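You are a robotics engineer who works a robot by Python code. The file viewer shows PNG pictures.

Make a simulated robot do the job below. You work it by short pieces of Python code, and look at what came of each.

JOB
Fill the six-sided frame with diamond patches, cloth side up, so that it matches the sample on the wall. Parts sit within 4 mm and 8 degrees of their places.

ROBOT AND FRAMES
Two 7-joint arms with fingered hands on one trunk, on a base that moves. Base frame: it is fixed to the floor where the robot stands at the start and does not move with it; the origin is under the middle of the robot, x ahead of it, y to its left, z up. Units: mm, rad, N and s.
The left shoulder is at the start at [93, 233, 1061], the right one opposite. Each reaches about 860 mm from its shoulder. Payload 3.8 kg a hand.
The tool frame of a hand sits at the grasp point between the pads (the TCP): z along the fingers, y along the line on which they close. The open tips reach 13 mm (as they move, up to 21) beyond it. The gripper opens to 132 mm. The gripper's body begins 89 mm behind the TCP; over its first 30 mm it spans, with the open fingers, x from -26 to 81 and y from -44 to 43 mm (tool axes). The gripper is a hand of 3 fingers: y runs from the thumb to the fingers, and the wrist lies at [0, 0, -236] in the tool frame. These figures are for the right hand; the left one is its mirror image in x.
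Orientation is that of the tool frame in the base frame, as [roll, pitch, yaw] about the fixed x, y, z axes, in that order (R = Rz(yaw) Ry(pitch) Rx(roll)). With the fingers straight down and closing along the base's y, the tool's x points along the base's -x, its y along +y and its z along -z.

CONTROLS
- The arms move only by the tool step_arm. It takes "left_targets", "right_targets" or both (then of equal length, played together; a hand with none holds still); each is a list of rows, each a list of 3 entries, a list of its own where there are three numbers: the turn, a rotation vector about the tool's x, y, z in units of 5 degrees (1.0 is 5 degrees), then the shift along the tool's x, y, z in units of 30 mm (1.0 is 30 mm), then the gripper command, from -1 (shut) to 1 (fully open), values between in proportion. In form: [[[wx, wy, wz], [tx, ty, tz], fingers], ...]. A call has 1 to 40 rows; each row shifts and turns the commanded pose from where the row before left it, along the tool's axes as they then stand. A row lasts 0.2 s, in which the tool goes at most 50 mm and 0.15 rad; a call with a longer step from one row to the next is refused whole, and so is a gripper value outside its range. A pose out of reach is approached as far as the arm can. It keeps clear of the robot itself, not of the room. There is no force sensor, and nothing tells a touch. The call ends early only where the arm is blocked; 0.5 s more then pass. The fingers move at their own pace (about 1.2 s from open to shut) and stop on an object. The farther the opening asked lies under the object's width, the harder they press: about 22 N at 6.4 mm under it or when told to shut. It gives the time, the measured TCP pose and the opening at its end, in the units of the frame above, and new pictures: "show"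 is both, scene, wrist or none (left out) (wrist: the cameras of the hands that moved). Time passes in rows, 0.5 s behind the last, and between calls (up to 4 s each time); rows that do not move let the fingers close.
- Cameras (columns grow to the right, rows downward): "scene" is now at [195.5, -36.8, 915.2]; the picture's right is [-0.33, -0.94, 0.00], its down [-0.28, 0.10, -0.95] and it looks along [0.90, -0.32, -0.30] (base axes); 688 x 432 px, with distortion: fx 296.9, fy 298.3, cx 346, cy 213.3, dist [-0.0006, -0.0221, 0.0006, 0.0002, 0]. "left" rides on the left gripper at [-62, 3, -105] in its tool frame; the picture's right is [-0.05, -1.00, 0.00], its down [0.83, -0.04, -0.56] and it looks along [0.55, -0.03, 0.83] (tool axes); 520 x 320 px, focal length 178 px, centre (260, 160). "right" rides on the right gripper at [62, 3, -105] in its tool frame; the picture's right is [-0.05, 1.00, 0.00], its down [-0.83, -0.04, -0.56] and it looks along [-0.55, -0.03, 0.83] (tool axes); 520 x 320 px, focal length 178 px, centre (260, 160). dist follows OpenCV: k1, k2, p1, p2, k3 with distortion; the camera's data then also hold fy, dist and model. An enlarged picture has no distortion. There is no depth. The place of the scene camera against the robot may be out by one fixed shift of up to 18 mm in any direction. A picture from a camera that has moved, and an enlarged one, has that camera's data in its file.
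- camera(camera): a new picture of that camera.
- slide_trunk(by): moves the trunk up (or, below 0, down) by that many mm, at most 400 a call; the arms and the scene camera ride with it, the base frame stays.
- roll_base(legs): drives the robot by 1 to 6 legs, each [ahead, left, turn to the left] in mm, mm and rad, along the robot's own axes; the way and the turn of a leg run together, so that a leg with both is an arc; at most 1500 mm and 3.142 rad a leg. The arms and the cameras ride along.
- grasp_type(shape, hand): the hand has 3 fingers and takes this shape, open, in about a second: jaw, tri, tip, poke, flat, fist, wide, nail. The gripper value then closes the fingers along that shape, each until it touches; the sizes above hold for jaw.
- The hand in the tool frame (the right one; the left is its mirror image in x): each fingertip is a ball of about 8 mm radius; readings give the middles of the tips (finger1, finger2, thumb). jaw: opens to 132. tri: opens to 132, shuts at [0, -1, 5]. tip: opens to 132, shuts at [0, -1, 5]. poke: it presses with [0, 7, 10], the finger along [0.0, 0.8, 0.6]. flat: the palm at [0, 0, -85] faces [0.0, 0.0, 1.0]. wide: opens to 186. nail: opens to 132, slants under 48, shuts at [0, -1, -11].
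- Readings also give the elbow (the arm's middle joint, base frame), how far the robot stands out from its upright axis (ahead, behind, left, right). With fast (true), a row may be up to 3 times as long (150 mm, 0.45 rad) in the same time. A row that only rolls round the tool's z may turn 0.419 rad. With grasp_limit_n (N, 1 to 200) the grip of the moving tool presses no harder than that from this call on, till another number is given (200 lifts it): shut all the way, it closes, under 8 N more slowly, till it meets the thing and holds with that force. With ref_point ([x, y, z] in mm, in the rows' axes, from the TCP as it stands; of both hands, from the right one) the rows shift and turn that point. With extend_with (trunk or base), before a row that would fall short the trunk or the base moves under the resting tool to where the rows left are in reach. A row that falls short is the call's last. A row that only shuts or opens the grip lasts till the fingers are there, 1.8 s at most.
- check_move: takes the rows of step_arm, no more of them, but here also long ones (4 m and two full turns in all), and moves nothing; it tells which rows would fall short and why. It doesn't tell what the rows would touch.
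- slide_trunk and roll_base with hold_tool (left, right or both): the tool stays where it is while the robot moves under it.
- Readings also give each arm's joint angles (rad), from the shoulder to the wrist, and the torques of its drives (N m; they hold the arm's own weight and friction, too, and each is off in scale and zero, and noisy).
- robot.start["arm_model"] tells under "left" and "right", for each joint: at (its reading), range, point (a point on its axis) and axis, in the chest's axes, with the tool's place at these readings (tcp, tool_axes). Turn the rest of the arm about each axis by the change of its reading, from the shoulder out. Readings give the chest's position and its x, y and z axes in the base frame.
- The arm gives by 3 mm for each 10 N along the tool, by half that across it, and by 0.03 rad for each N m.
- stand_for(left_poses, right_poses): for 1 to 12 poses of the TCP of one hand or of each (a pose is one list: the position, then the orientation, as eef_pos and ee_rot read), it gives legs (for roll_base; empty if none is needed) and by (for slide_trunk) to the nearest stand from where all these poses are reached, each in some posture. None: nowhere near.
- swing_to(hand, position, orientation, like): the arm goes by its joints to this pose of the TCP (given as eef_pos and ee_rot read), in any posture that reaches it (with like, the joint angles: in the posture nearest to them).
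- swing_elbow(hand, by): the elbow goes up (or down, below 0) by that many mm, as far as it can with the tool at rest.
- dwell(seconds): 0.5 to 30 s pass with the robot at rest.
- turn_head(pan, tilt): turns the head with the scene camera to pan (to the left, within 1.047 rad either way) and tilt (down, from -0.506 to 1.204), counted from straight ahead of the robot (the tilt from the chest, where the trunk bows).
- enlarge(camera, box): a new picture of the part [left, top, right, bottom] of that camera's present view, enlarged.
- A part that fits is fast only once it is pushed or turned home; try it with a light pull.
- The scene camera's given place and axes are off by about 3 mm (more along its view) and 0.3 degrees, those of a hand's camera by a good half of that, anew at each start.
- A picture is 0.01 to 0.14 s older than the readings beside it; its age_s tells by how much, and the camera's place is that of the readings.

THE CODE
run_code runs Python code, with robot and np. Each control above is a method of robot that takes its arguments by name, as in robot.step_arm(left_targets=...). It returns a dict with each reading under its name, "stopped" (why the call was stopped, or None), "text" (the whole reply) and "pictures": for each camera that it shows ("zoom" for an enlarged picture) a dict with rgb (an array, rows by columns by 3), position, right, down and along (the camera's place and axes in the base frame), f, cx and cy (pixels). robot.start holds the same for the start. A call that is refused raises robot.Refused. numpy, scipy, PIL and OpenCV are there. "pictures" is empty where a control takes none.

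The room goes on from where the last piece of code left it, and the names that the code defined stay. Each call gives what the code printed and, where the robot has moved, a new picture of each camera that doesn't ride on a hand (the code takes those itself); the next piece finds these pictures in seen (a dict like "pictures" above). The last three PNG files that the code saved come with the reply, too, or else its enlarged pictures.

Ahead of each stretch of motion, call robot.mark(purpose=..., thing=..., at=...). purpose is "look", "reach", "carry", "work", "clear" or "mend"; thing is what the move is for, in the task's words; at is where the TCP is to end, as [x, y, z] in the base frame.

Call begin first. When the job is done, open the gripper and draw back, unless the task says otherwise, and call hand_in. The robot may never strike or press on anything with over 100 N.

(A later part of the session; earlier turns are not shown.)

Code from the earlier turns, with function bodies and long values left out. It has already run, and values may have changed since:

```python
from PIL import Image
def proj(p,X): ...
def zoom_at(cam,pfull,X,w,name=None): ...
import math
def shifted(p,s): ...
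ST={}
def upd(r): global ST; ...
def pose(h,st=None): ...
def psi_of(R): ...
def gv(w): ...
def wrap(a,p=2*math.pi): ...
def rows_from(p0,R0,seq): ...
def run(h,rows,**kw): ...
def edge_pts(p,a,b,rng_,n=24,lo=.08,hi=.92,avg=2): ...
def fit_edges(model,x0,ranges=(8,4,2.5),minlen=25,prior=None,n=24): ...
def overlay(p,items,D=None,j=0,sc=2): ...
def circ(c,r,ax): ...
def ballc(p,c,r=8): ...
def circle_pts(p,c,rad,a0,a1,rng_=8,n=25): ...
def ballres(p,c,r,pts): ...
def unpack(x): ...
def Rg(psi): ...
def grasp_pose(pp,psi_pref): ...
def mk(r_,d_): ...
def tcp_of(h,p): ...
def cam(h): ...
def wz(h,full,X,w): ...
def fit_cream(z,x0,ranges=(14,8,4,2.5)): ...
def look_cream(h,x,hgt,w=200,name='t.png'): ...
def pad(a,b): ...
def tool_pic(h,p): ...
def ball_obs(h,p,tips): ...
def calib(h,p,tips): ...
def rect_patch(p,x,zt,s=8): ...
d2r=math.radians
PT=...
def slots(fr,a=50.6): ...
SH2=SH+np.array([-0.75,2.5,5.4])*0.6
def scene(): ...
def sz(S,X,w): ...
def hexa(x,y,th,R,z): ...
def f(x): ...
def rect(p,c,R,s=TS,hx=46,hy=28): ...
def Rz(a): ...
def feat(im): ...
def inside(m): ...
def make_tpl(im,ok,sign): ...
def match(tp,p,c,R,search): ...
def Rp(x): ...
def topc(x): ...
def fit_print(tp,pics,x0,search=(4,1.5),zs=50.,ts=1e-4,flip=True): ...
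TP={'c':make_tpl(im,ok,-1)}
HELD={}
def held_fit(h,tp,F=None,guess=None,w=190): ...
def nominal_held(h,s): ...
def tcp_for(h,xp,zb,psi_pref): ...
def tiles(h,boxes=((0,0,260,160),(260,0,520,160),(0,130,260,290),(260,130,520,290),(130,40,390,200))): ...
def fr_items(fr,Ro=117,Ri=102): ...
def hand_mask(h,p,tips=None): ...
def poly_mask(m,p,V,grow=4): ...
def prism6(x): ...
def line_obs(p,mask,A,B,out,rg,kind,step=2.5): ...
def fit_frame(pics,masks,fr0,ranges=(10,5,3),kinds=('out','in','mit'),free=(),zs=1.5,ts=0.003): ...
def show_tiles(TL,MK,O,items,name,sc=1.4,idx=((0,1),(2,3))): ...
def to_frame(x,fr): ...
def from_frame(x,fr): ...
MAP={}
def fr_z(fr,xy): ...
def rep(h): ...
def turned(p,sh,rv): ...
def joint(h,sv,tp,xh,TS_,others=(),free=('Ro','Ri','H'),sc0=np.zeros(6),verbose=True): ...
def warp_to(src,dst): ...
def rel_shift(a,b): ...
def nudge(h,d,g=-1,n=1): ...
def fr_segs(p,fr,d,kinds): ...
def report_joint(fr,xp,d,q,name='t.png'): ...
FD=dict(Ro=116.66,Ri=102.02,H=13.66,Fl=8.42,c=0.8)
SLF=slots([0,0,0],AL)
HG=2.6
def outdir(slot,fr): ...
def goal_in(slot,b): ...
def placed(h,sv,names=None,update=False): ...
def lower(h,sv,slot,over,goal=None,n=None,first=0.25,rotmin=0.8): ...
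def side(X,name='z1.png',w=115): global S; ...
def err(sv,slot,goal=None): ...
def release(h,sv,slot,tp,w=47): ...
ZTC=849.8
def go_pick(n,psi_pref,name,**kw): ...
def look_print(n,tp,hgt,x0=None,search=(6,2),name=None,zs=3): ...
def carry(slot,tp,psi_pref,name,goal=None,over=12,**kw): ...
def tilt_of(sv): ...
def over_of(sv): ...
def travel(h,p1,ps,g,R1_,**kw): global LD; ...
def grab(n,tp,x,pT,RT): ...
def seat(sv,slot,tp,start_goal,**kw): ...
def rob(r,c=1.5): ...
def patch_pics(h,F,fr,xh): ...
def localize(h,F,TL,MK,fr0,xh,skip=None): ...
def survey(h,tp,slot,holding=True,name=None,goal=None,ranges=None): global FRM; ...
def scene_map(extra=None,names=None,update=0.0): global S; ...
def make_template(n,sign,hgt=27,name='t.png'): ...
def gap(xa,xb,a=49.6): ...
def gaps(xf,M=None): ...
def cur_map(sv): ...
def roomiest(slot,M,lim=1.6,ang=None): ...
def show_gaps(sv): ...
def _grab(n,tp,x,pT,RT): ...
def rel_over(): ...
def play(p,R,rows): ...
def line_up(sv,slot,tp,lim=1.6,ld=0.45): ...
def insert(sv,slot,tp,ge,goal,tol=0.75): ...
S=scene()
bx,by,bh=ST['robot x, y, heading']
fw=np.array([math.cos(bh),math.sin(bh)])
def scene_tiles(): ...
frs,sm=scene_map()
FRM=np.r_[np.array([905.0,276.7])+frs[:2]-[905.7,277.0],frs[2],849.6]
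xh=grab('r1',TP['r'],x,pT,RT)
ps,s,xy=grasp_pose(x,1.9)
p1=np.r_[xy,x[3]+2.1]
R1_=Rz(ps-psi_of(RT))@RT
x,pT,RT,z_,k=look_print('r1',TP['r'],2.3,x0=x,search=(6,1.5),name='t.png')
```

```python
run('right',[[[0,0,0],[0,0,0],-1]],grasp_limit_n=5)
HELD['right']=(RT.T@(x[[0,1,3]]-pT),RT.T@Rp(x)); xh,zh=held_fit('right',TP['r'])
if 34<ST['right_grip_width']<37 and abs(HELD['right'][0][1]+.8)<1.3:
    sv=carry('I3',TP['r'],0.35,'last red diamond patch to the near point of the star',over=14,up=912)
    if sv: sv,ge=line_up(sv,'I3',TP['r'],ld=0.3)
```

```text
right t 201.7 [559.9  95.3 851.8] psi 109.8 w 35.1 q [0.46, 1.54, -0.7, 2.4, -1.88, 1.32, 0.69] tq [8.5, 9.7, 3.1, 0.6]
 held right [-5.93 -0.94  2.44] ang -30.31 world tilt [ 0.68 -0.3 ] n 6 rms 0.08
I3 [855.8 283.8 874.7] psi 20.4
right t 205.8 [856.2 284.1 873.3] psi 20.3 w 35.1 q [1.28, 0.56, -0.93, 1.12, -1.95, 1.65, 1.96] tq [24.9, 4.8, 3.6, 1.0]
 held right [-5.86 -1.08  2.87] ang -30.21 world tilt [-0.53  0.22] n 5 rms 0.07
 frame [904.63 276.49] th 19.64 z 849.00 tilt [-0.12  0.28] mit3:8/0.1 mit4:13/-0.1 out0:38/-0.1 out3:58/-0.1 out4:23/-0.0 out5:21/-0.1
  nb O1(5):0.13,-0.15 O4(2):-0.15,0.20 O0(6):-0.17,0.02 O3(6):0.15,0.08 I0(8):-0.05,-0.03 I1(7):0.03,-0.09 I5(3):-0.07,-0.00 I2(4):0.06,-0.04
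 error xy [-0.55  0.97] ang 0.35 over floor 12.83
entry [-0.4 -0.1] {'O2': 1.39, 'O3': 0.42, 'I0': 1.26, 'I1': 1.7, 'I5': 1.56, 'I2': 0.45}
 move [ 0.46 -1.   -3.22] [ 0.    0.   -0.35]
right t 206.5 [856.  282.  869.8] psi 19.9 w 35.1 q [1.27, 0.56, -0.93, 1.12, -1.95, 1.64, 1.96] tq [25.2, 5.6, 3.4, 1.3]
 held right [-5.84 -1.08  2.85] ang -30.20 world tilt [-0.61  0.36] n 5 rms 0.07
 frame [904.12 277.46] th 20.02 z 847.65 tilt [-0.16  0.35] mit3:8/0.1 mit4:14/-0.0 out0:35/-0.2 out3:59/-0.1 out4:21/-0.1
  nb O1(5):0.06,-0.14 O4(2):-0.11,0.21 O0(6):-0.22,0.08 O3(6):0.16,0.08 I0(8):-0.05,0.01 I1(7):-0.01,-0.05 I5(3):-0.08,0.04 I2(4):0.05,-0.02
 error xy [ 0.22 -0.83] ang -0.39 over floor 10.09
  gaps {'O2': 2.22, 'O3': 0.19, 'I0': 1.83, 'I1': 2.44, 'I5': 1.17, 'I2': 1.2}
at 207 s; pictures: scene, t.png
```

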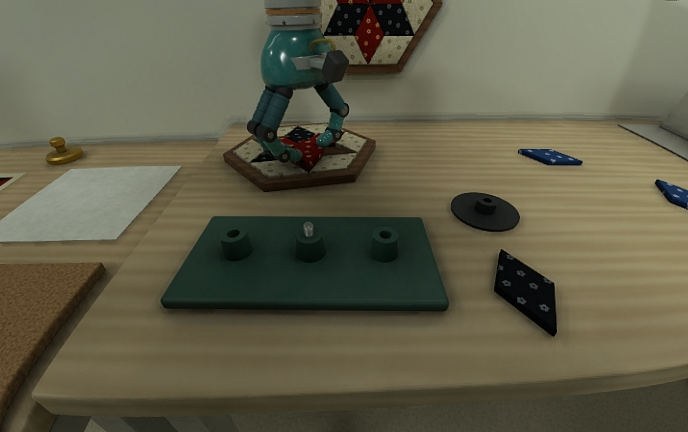

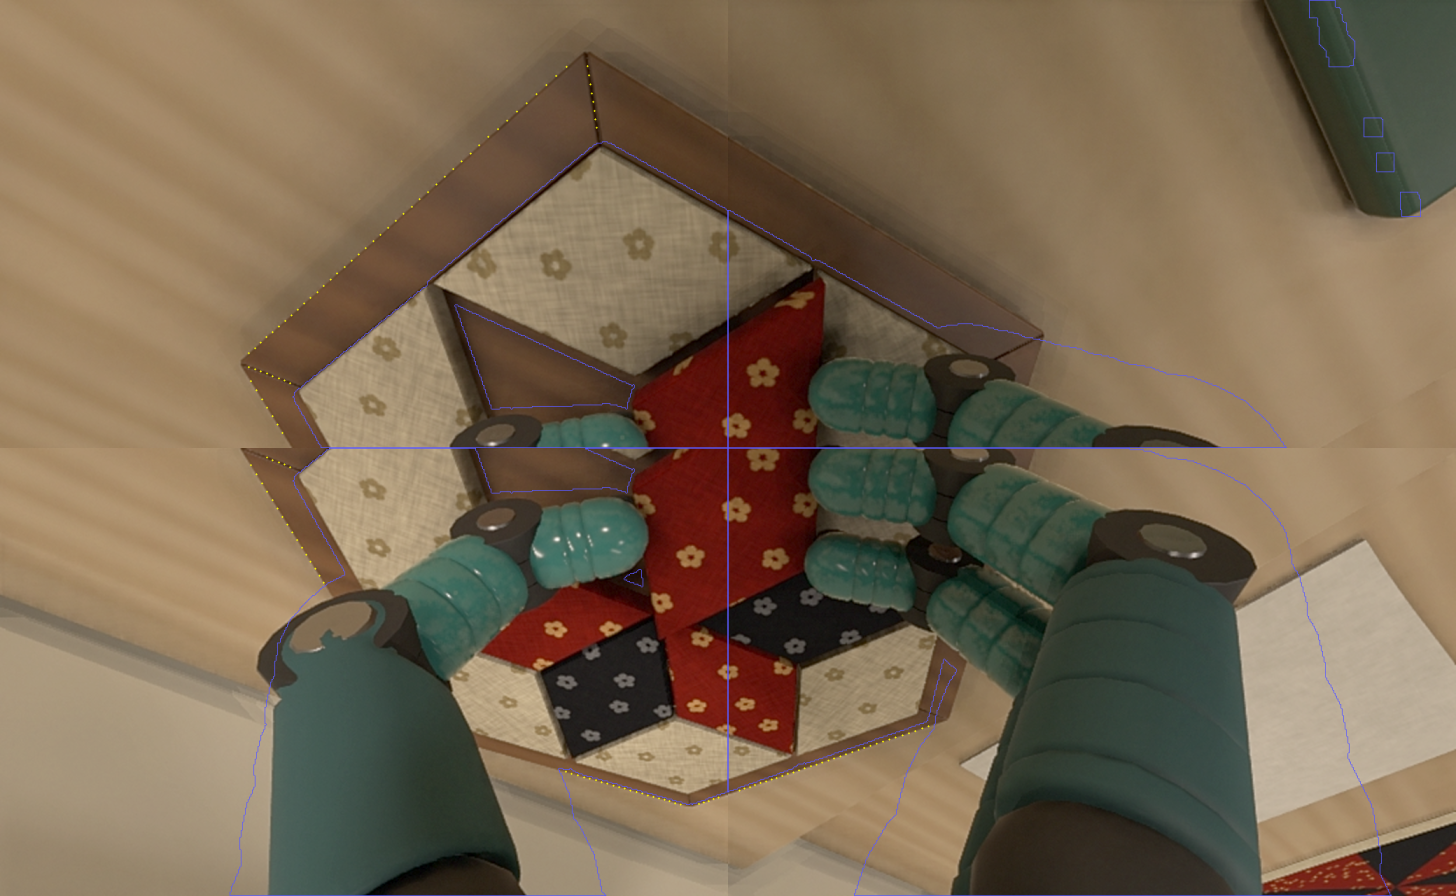

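```python
import inspect
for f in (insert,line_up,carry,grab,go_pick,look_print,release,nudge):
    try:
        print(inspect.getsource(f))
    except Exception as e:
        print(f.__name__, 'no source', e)
print(ge, SLF['I3'], SLF['I4'])
print(pose('right'))
print({k:v for k,v in sv.items() if not hasattr(v,'shape') or np.size(v)<20})
```

```text
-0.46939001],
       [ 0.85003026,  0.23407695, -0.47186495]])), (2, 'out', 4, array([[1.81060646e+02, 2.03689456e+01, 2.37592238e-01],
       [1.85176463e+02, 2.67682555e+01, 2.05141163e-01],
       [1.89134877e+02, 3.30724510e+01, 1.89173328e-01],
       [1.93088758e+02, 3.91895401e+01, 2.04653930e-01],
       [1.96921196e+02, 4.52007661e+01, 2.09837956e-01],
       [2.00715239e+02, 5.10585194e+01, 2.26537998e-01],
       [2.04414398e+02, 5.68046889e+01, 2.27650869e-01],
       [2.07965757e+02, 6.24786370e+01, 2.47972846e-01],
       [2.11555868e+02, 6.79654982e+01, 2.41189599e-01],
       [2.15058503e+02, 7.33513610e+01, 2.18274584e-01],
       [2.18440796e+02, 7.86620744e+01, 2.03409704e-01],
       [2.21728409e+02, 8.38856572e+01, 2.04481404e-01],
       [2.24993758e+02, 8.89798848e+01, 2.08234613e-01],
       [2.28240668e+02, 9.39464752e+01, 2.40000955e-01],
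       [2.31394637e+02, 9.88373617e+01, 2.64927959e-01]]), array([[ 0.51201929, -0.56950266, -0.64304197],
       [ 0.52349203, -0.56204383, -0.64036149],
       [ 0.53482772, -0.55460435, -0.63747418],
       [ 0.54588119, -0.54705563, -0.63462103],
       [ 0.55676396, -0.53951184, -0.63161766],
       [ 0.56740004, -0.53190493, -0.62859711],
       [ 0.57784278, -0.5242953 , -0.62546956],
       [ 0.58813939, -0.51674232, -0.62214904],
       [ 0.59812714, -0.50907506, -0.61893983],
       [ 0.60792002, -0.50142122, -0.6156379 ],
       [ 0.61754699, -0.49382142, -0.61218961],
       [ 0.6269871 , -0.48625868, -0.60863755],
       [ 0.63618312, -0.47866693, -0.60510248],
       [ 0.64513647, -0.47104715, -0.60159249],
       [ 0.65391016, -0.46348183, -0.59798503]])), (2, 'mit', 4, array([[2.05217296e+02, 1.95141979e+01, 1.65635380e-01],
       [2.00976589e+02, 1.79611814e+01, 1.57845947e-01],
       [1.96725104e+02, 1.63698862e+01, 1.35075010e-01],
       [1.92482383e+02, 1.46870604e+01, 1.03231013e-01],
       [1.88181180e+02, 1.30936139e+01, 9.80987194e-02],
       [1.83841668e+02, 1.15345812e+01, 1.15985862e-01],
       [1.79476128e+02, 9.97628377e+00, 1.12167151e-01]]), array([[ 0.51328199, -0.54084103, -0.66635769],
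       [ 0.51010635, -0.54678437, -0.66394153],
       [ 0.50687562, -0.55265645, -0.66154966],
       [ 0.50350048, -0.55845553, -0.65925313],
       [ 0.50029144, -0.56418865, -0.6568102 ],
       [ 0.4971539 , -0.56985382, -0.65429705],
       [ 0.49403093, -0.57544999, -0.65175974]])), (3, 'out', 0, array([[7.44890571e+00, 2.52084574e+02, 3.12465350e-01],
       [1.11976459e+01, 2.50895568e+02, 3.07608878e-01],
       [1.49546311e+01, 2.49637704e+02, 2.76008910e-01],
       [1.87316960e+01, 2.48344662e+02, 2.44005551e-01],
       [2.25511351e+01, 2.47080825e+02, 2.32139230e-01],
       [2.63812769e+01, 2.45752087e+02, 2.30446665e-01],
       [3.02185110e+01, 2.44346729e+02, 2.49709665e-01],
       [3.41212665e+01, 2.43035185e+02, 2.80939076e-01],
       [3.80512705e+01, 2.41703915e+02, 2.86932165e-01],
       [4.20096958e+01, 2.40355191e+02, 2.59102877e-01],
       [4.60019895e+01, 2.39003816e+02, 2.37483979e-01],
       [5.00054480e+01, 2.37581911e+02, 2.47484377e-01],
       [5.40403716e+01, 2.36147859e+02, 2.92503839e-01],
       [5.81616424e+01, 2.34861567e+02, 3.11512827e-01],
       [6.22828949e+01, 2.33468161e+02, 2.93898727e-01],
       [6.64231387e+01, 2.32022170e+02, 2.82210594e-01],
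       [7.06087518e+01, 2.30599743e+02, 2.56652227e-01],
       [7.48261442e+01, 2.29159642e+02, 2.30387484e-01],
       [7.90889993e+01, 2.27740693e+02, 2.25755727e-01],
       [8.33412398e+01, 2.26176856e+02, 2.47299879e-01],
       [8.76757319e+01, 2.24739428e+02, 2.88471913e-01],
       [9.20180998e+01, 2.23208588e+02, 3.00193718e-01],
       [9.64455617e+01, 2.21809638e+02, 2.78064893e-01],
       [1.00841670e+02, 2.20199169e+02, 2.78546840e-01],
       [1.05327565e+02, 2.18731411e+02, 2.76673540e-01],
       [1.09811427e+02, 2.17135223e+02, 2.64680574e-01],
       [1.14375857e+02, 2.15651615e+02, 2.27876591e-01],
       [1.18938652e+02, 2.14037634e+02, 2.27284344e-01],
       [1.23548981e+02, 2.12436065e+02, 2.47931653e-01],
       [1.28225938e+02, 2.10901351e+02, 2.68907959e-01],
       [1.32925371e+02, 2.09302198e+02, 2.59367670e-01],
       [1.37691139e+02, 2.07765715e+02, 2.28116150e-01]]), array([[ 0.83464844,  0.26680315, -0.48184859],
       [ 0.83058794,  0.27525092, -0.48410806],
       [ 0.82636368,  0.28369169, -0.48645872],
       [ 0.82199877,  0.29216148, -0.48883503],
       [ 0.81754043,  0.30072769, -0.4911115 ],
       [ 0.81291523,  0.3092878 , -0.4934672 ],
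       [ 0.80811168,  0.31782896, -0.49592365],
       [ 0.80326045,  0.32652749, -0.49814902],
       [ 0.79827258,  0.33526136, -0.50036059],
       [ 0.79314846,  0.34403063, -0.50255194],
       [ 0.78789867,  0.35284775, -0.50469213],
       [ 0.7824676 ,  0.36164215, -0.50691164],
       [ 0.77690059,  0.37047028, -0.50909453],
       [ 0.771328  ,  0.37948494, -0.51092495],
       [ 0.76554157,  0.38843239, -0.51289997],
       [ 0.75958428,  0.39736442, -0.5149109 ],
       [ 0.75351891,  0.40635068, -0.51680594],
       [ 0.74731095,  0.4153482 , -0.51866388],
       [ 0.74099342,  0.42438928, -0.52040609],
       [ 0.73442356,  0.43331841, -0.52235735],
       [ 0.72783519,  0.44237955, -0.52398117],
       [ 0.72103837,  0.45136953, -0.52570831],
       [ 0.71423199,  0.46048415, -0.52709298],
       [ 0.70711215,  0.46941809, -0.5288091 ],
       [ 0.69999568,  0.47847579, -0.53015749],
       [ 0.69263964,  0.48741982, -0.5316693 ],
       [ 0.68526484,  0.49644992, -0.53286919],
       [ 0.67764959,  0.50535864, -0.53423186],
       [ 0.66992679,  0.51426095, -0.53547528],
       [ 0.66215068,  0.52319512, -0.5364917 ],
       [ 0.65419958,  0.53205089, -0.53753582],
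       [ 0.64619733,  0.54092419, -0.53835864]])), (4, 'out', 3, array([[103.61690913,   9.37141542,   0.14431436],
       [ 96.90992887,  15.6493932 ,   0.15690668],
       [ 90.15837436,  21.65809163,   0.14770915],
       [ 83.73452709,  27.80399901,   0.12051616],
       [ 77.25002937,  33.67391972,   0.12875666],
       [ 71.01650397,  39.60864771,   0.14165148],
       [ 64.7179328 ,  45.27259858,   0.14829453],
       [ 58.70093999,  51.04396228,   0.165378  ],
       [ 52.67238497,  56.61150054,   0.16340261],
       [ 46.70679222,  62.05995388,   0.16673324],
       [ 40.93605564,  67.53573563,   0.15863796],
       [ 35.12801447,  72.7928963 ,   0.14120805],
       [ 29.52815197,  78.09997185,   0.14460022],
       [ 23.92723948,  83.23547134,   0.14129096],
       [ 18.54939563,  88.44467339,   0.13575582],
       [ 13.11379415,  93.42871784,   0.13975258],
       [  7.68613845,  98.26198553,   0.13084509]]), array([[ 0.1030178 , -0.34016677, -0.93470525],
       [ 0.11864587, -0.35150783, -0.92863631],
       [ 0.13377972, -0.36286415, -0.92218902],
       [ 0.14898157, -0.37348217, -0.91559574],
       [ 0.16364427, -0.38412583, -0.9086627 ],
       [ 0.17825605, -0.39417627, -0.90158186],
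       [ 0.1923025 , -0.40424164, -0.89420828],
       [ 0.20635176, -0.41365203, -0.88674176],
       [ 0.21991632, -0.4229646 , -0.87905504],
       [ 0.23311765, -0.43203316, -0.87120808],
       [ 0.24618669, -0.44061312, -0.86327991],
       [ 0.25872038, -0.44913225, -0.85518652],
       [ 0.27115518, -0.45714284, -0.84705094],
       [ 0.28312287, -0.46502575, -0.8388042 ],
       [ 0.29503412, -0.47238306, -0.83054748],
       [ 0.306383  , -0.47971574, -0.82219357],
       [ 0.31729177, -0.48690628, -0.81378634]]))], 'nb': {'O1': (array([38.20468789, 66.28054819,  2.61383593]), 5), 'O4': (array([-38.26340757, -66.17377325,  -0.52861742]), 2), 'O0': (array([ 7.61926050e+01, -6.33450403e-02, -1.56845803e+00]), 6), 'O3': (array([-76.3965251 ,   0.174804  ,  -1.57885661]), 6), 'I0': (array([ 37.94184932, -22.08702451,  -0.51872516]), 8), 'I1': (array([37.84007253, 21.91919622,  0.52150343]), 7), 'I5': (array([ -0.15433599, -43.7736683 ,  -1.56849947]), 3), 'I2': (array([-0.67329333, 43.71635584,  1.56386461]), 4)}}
at 207 s; pictures: none, as the robot has not moved
```

```python
import inspect
print(ge, SLF['I3'], SLF['I4'])
print(pose('right'))
print(list(sv.keys()))
print('HG',HG)
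```

```text
[-38.49999983  21.89704516  -0.52359878] [-38.09999983350706, 21.997045159999995, -0.5235987755982983] [-38.09999983350707, -21.99704515999999, 0.5235987755982983]
(array([856. , 282. , 869.8]), array([[-0.94012777, -0.34073582, -0.00767328],
       [-0.3406109 ,  0.94009942, -0.01404628],
       [ 0.01199971, -0.01059169, -0.9998719 ]]))
['F', 'pT', 'RT', 'fr', 'xh', 'TL', 'MK', 'O', 'nb']
HG 2.6
at 207 s; pictures: none, as the robot has not moved
```

```python
sv=survey('right',TP['r'],'I3',goal=ge,name='t.png'); g=show_gaps(sv)
print('err',err(sv,'I3',ge),'over',over_of(sv),'rel_over',rel_over())
for d in [(-0.4,-0.1),(-0.7,0.45),(-0.7,0.2),(-0.9,0.6),(-0.6,0.3)]:
    gl=np.array(SLF['I3'])+[d[0],d[1],math.radians(-0.39)]
    print(d,{k:float(v) for k,v in gaps(gl,cur_map(sv)).items()})
print({k:(v[0]-SLF[k])[:2].round(2).tolist()+[round(math.degrees(wrap(v[0][2]-SLF[k][2],math.pi)),2)] for k,v in cur_map(sv).items()})
```

```text
held right [-5.86 -1.08  2.87] ang -30.20 world tilt [-0.6   0.34] n 5 rms 0.08
 frame [904.11 277.47] th 20.02 z 847.65 tilt [-0.16  0.36] mit3:8/0.1 mit4:16/-0.0 out0:35/-0.2 out3:59/-0.1 out4:21/-0.1 out5:22/-0.1
  nb O1(5):0.09,-0.15 O4(2):-0.11,0.20 O0(6):-0.18,0.06 O3(6):0.16,0.08 I0(8):-0.04,-0.01 I1(7):0.02,-0.07 I5(3):-0.07,0.02 I2(4):0.05,-0.03
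 error xy [ 0.24 -0.83] ang -0.40 over floor 10.06
  gaps {'O2': 2.22, 'O3': 0.21, 'I0': 1.83, 'I1': 2.44, 'I5': 1.16, 'I2': 1.19}
err [ 0.24391351 -0.82951037] over 10.05531565995996 rel_over 3.5
(-0.4, -0.1) {'O2': 1.36, 'O3': 0.68, 'I0': 1.35, 'I1': 1.96, 'I5': 1.54, 'I2': 0.71}
(-0.7, 0.45) {'O2': 0.82, 'O3': 0.69, 'I0': 1.54, 'I1': 2.16, 'I5': 2.08, 'I2': 0.7}
(-0.7, 0.2) {'O2': 1.07, 'O3': 0.57, 'I0': 1.46, 'I1': 2.07, 'I5': 1.95, 'I2': 0.82}
(-0.9, 0.6) {'O2': 0.67, 'O3': 0.59, 'I0': 1.69, 'I1': 2.4, 'I5': 2.32, 'I2': 0.8}
(-0.6, 0.3) {'O2': 0.96, 'O3': 0.7, 'I0': 1.39, 'I1': 1.99, 'I5': 1.91, 'I2': 0.68}
Traceback (most recent call last):
  File "code90", line 6, in <module>
    print({k:(v[0]-SLF[k])[:2].round(2).tolist()+[round(math.degrees(wrap(v[0][2]-SLF[k][2],math.pi)),2)] for k,v in cur_map(sv).items()})
                                                                          ~~~~^^^
IndexError: invalid index to scalar variable.
at 207 s; pictures: t.png
```

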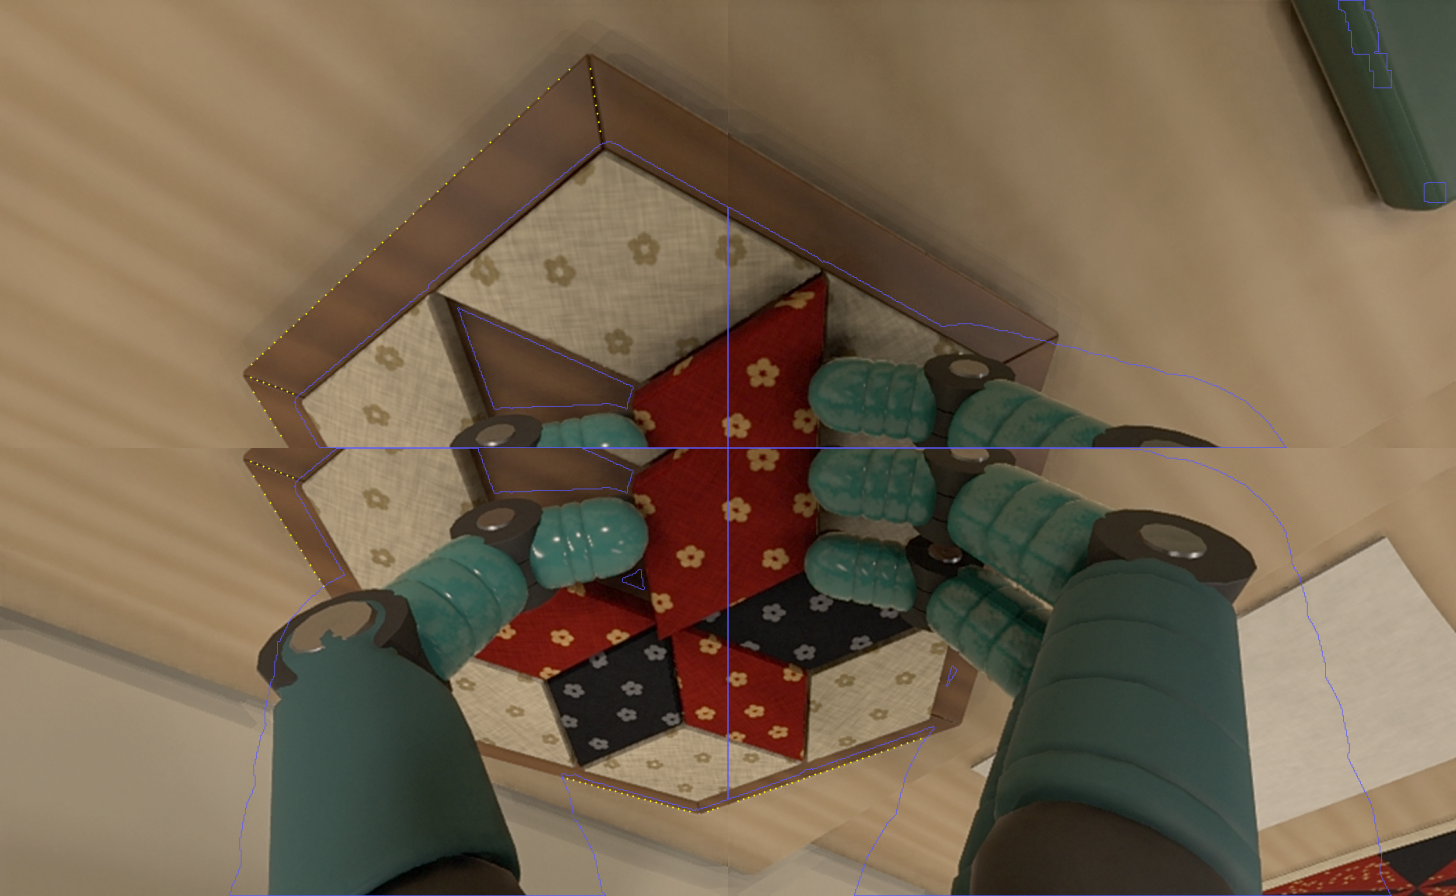

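```python
goal=np.array(SLF['I3'])+[-0.7,0.45,0]
robot.mark(purpose='carry',thing='red diamond patch',at=[855.5,283,863])
sv,ok=insert(sv,'I3',TP['r'],goal,goal); print(ok)
side([880,275,865])
```

```text
right t 208.1 [856.1 283.9 863.3] psi 19.8 w 35.1 q [1.27, 0.55, -0.94, 1.11, -1.96, 1.63, 1.96] tq [24.2, 4.7, 3.2, 1.0]
 held right [-5.69 -1.06  2.87] ang -30.19 world tilt [-0.73  1.25] n 6 rms 0.08
 frame [905.22 276.13] th 20.03 z 850.26 tilt [-0.06  0.28] mit0:6/0.1 mit3:8/0.1 mit4:16/-0.0 out0:33/-0.2 out3:56/-0.1 out4:19/-0.1 out5:20/-0.1
  nb O1(5):0.13,-0.16 O4(2):-0.15,0.18 O0(6):-0.15,-0.01 O3(6):-0.03,-0.44 I0(8):-0.03,-0.06 I1(7):0.04,-0.11 I5(2):-0.08,-0.03 I2(6):0.09,-0.06
 error xy [ 0.29 -0.53] ang -0.44 over floor 2.81
  gaps {'O2': 1.38, 'O3': 0.93, 'I0': 1.57, 'I1': 2.2, 'I5': 1.71, 'I2': 0.93}
right t 209.2 [855.9 284.  863.4] psi 19.9 w 48.5 q [1.27, 0.55, -0.94, 1.11, -1.96, 1.63, 1.96] tq [24.1, 5.1, 3.2, 1.2]
 held right [-5.68 -1.15  3.68] ang -29.92 world tilt [-3.4   3.65] n 7 rms 0.05
 frame [905.29 276.09] th 20.02 z 850.60 tilt [-0.05  0.26] mit3:8/0.1 mit4:16/-0.0 out0:33/-0.1 out3:55/-0.1 out4:16/-0.1 out5:23/-0.1
  nb O1(6):0.10,-0.13 O4(2):-0.14,0.19 O0(6):-0.16,0.04 O3(6):-0.02,-0.42 I0(8):-0.03,-0.03 I1(7):0.05,-0.07 I5(3):-0.07,-0.00 I2(8):0.10,-0.03
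 error xy [-0.74 -0.36] ang -0.12 over floor 1.83
 placed I3 off [-0.82 -0.09]
False
at 209 s; pictures: scene, z1.png
```

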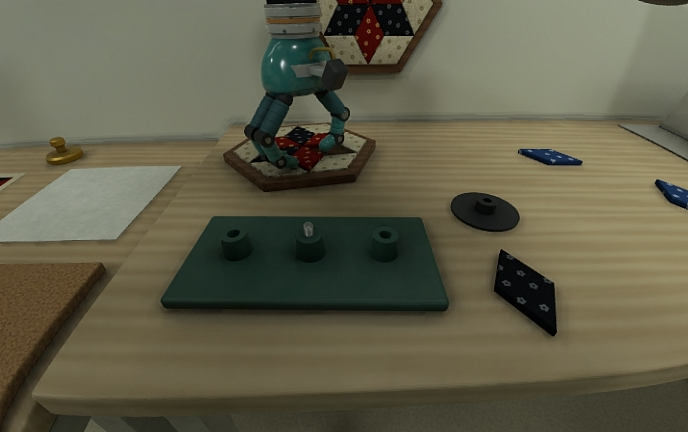

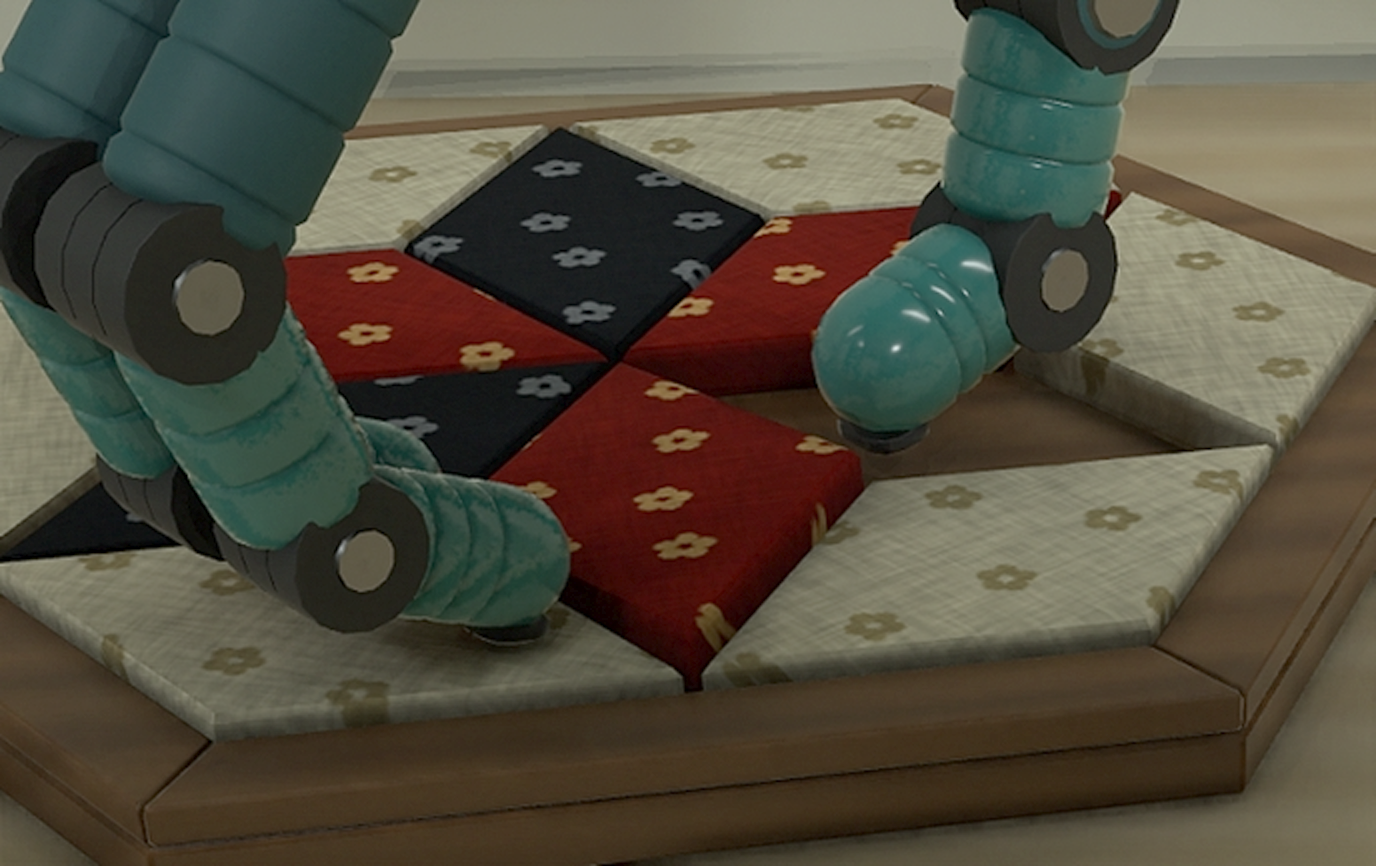

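```python
sv=survey('right',TP['r'],'I3',goal=goal,name='t.png'); g=show_gaps(sv)
print(sv['xh'])
```

```text
held right [-5.69 -1.16  3.68] ang -29.93 world tilt [-3.44  3.65] n 7 rms 0.05
 frame [905.29 276.09] th 20.02 z 850.61 tilt [-0.05  0.27] mit3:8/0.1 mit4:16/-0.0 out0:33/-0.1 out3:55/-0.1 out4:16/-0.1 out5:23/-0.1
  nb O1(6):0.09,-0.14 O4(2):-0.14,0.19 O0(6):-0.16,0.03 O3(6):-0.02,-0.42 I0(8):-0.03,-0.03 I1(7):0.05,-0.07 I5(3):-0.08,-0.00 I2(8):0.09,-0.04
 error xy [ 0.09 -0.55] ang -0.12 over floor 1.81
  gaps {'O2': 1.41, 'O3': 0.62, 'I0': 1.51, 'I1': 2.16, 'I5': 1.91, 'I2': 0.92, 'I3': -42.95}
[ 8.61230791e+02  2.83343493e+02  2.96532347e+00  8.61038732e+02
 -5.99829292e-02  6.36937436e-02]
at 209 s; pictures: t.png
```

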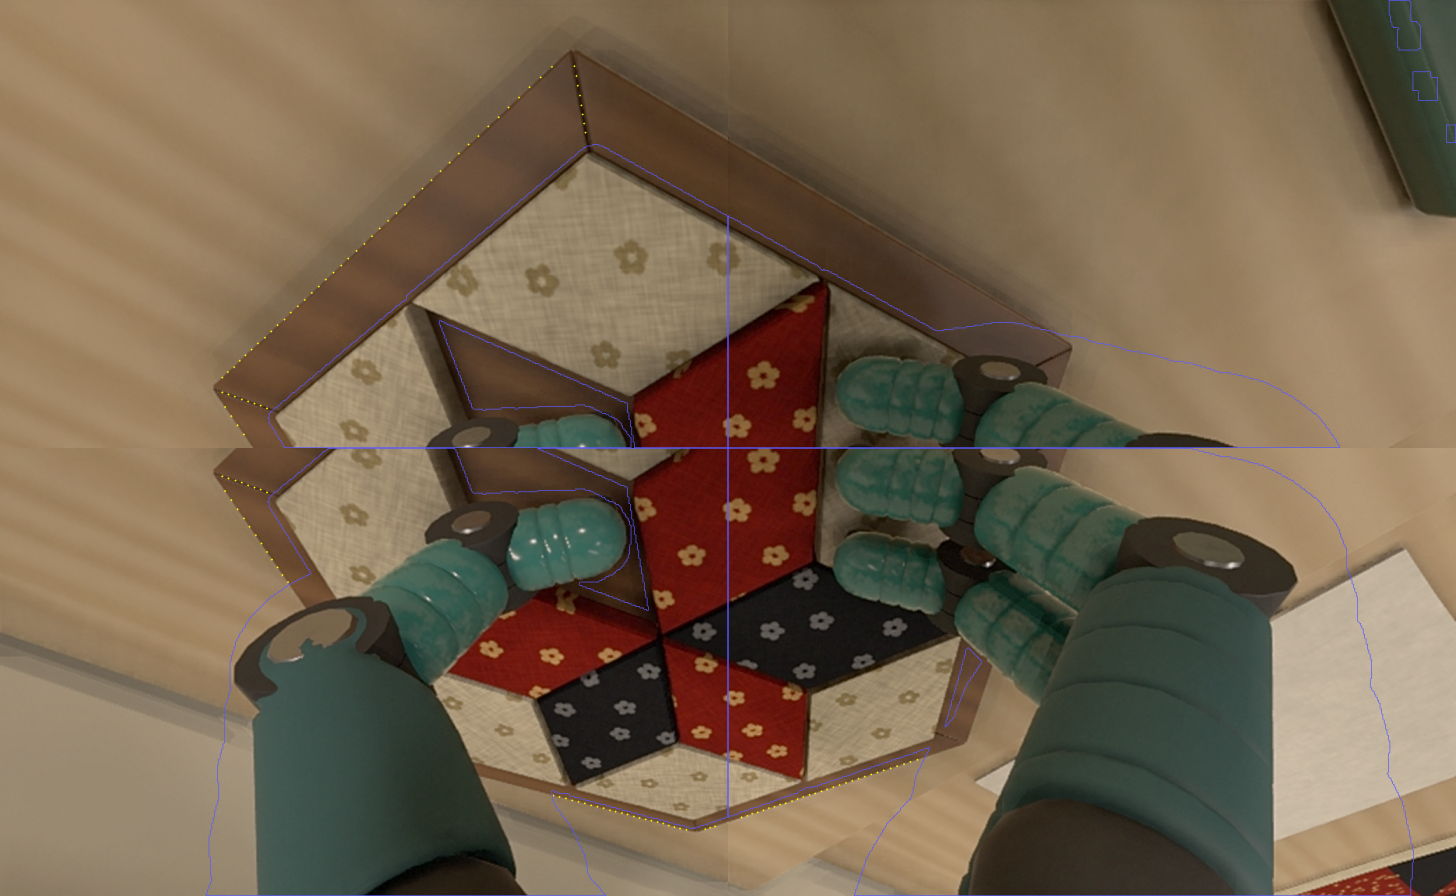

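```python
print(FD)
P=prism6(sv['xh']); print(P.round(1))
F=cam('right')
tip=P[4:8][np.argmin(P[4:8][:,0])]
z_=zoom_at('right',F,tip,87); Image.fromarray(overlay(z_,[])).save('a.png')
S=scene(); Image.fromarray(overlay(sz(S,tip+[0,0,0],60),[])).save('b.png')
```

```text
{'Ro': 116.66, 'Ri': 102.02, 'H': 13.66, 'Fl': 8.42, 'c': 0.8}
[[819.3 290.9 863.3]
 [857.  259.1 862.8]
 [903.2 275.8 858.8]
 [865.5 307.6 859.3]
 [819.7 291.3 870.2]
 [857.4 259.5 869.7]
 [903.6 276.2 865.8]
 [865.9 308.  866.3]
 [821.7 291.  871.1]
 [857.7 260.7 870.7]
 [901.7 276.6 866.9]
 [865.8 306.9 867.4]]
at 209 s; pictures: a.png, b.png
```

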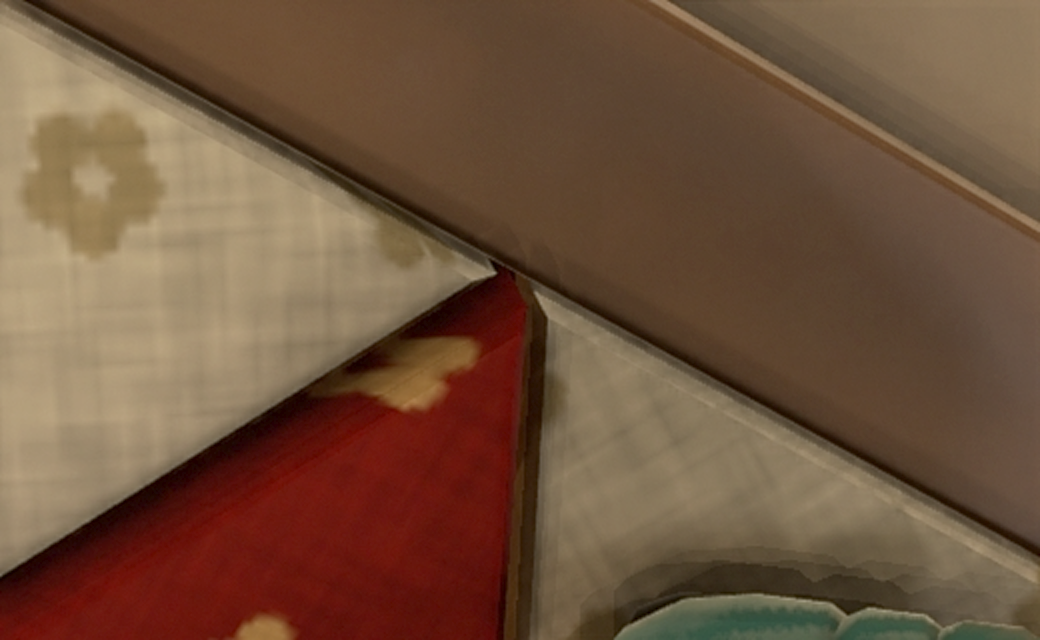

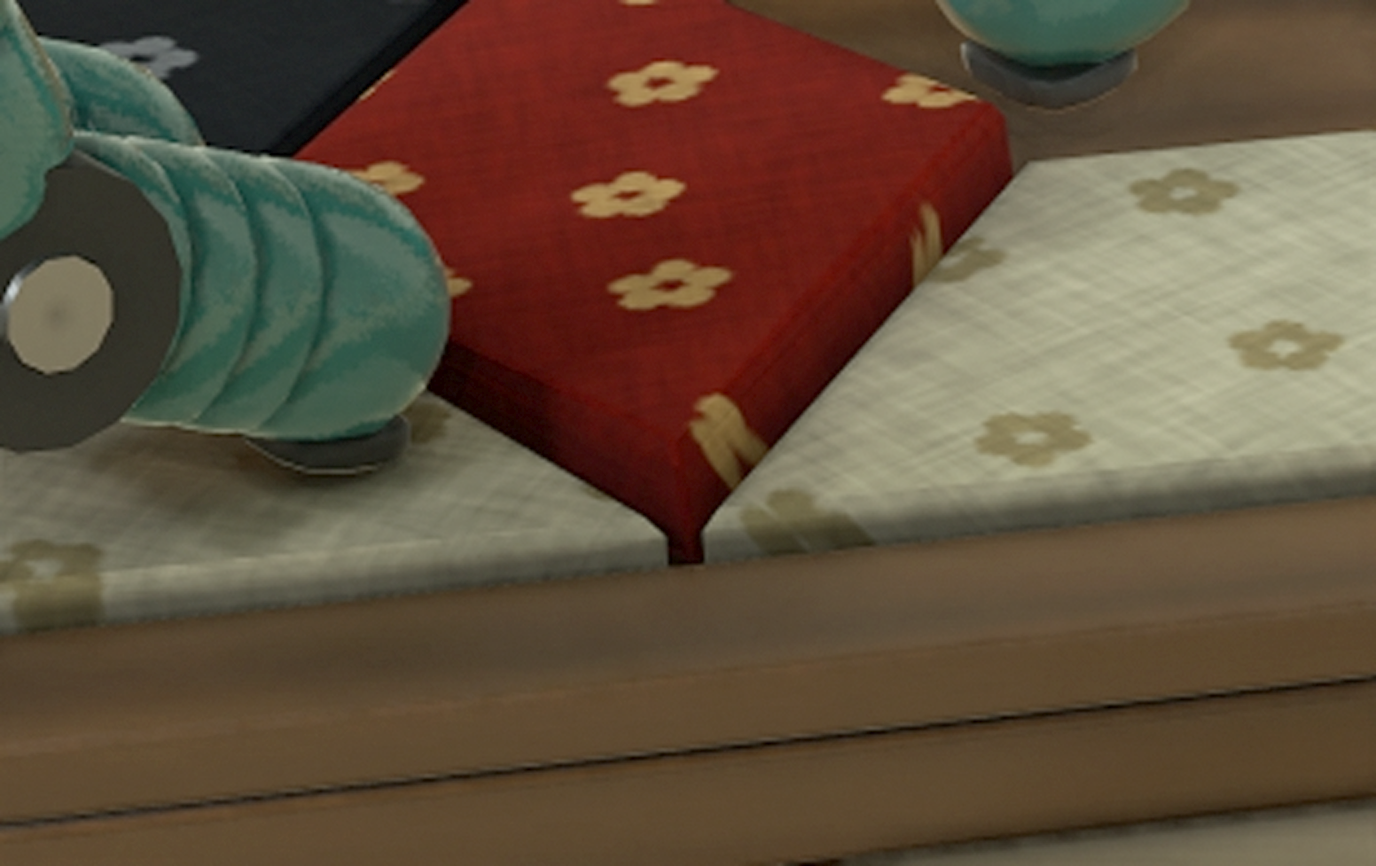

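```python
M=cur_map(sv)
for k,v in M.items(): print(k,(v-SLF[k])[:2].round(2),round(math.degrees(wrap(v[2]-SLF[k][2],math.pi)),2))
for d in [(-0.82,-0.09),(-0.2,-0.1),(0,-0.1),(-0.2,-0.5),(-0.3,-0.95),(0,-0.5)]:
    M2={k:v for k,v in M.items() if k!='I3'}
    x3=np.array(SLF['I3'])+[d[0],d[1],math.radians(-0.12)]
    g3={k:float(v) for k,v in gaps(x3,M2).items()}
    M2['I3']=x3
    r=roomiest('I4',M2,1.2)
    print(d,g3,'| I4',(r-SLF['I4'])[:2].round(2),{k:float(v) for k,v in gaps(r,M2).items()})
```

```text
O2 [-0.01  0.3 ] -0.26
O1 [0.14 0.29] -0.21
O5 [-0.08 -0.54] -0.19
O4 [-0.19 -0.2 ] -0.28
O0 [ 0.05 -0.11] 0.12
O3 [-0.37 -0.33] -0.37
I0 [-0.13 -0.13] 0.27
I1 [-0.21 -0.1 ] -0.12
I5 [-0.15  0.18] 0.12
I2 [-0.63 -0.3 ] -0.39
I3 [-0.82 -0.09] -0.12
(-0.82, -0.09) {'O2': 1.41, 'O3': 0.61, 'I0': 1.52, 'I1': 2.17, 'I5': 1.92, 'I2': 0.92} | I4 [-0.3 -0.1] {'O4': 0.96, 'O3': 0.91, 'I0': 1.72, 'I1': 1.12, 'I5': 0.94, 'I2': 1.36, 'I3': 0.97}
(-0.2, -0.1) {'O2': 1.41, 'O3': 1.14, 'I0': 1.18, 'I1': 1.63, 'I5': 1.38, 'I2': 0.39} | I4 [-0.3 -0.2] {'O4': 0.86, 'O3': 0.96, 'I0': 1.67, 'I1': 1.22, 'I5': 0.89, 'I2': 1.46, 'I3': 1.06}
(0, -0.1) {'O2': 1.41, 'O3': 1.32, 'I0': 1.18, 'I1': 1.46, 'I5': 1.2, 'I2': 0.22} | I4 [-0.3 -0.2] {'O4': 0.86, 'O3': 0.96, 'I0': 1.67, 'I1': 1.22, 'I5': 0.89, 'I2': 1.46, 'I3': 1.06}
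(-0.2, -0.5) {'O2': 1.81, 'O3': 0.95, 'I0': 1.19, 'I1': 1.83, 'I5': 1.18, 'I2': 0.59} | I4 [-0.4 -0.3] {'O4': 0.76, 'O3': 0.92, 'I0': 1.71, 'I1': 1.32, 'I5': 0.93, 'I2': 1.56, 'I3': 0.76}
(-0.3, -0.95) {'O2': 2.26, 'O3': 0.64, 'I0': 1.5, 'I1': 2.14, 'I5': 1.04, 'I2': 0.9} | I4 [-0.5 -0.5] {'O4': 0.56, 'O3': 0.93, 'I0': 1.88, 'I1': 1.52, 'I5': 0.92, 'I2': 1.76, 'I3': 0.51}
(0, -0.5) {'O2': 1.81, 'O3': 1.12, 'I0': 1.01, 'I1': 1.66, 'I5': 1.0, 'I2': 0.42} | I4 [-0.4 -0.3] {'O4': 0.76, 'O3': 0.92, 'I0': 1.71, 'I1': 1.32, 'I5': 0.93, 'I2': 1.56, 'I3': 0.76}
at 209 s; pictures: none, as the robot has not moved
```

```python
robot.mark(purpose='mend',thing='red diamond patch caught on the rim of the frame',at=[857,284.2,863.4])
run('right',[[[0,0,0],[0,0,0],-1]])
sv=survey('right',TP['r'],'I3',goal=np.array(SLF['I3'])+[-0.1,-0.1,0])
side([850,283,865],w=70)
```

```text
right t 212.1 [856.  283.9 863.2] psi 19.9 w 0.0 q [1.27, 0.55, -0.94, 1.11, -1.96, 1.63, 1.96] tq [25.0, 5.2, 3.4, 1.1]
Traceback (most recent call last):
  File "code95", line 3, in <module>
    sv=survey('right',TP['r'],'I3',goal=np.array(SLF['I3'])+[-0.1,-0.1,0])
  File "code65", line 52, in survey
    if holding: xh,zh=held_fit(h,tp,F)
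                      ~~~~~~~~^^^^^^^^
  File "code42", line 14, in held_fit
    HELD[h]=(RT.T@(x[[0,1,3]]-pT),RT.T@Rp(x))
                   ~^^^^^^^^^
TypeError: 'NoneType' object is not subscriptable
at 212 s; pictures: scene, 1142_zoom.png, 1143_zoom.png, 1144_zoom.png
```

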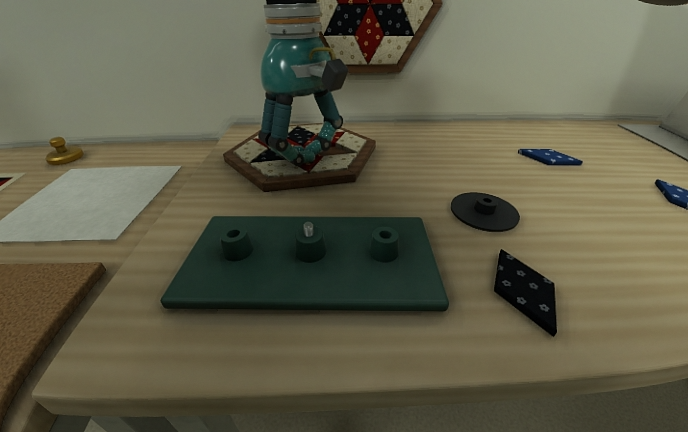

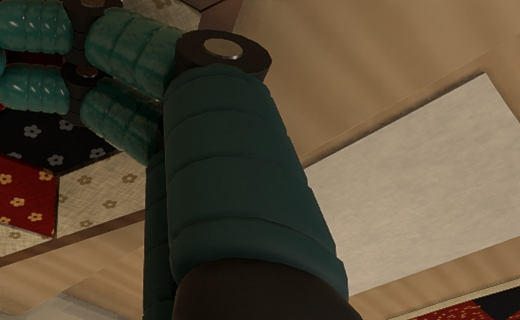

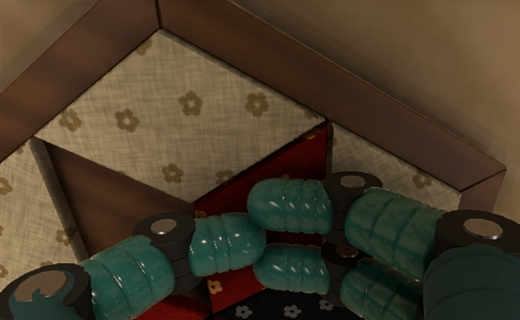

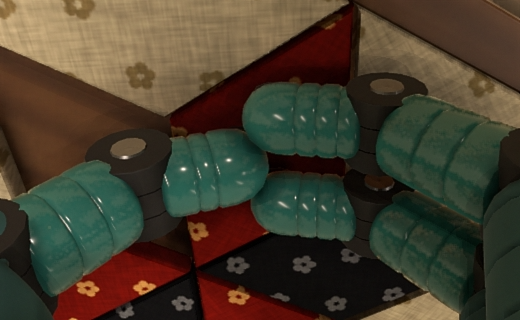

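```python
side([850,283,865],w=80)
F=cam('right')
z_=zoom_at('right',F,[850,283,867],200); Image.fromarray(overlay(z_,[])).save('a.png')
z_=zoom_at('right',F,[822,291,867],87); Image.fromarray(overlay(z_,[])).save('b.png')
```

```text
at 212 s; pictures: z1.png, a.png, b.png
```

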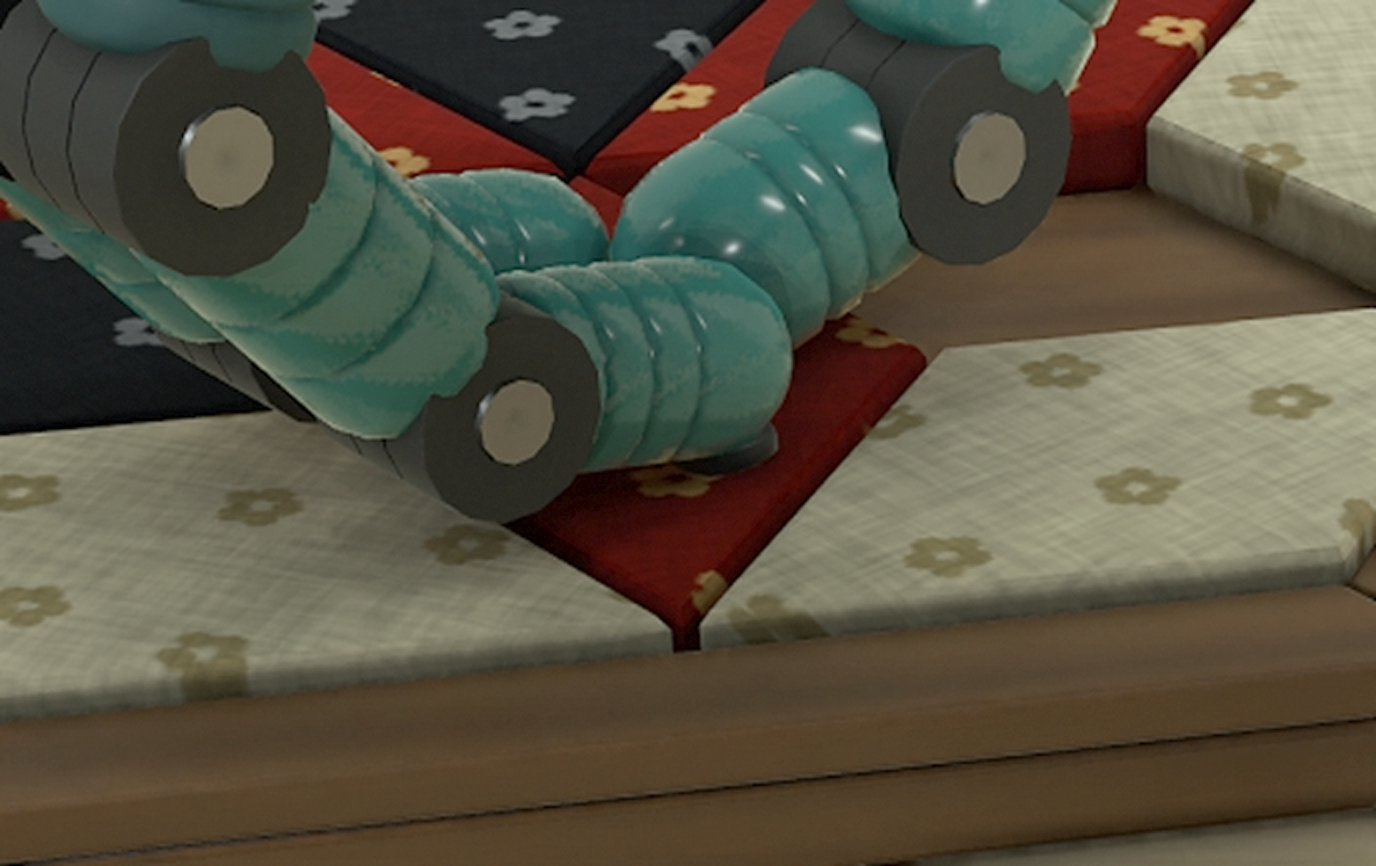

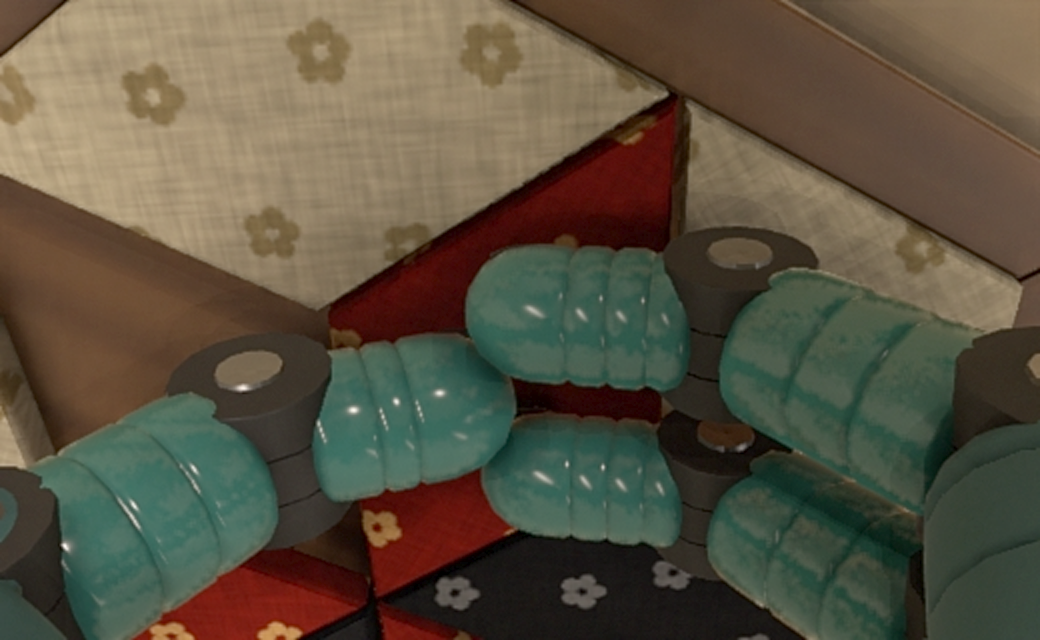

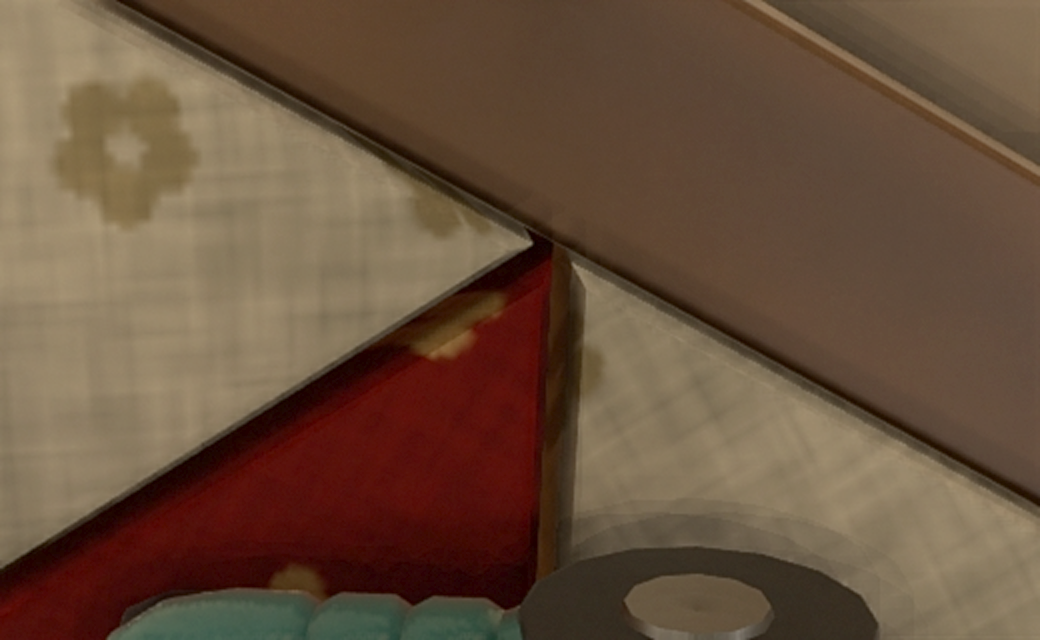

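```python
S=scene()
p=sz(S,[581,179.5,857],115)
x,k,rms=fit_print(TP['k'],p,np.r_[PT['k1'],ZTC],search=(10,2),zs=.01)
print(x,k,rms)
Image.fromarray(overlay(p,[(prism6(x)[4:8],(0,255,0))])).save('a.png')
print(grasp_pose(PT['k1'],0.3))
```

```text
[ 5.80216842e+02  1.79471944e+02  2.80137273e+00  8.49803940e+02
 -1.53770819e-05 -1.74689547e-05] 8 0.38942306881672833
(0.22689280275926277, 1, array([574.99631387, 178.83235272]))
at 212 s; pictures: a.png
```

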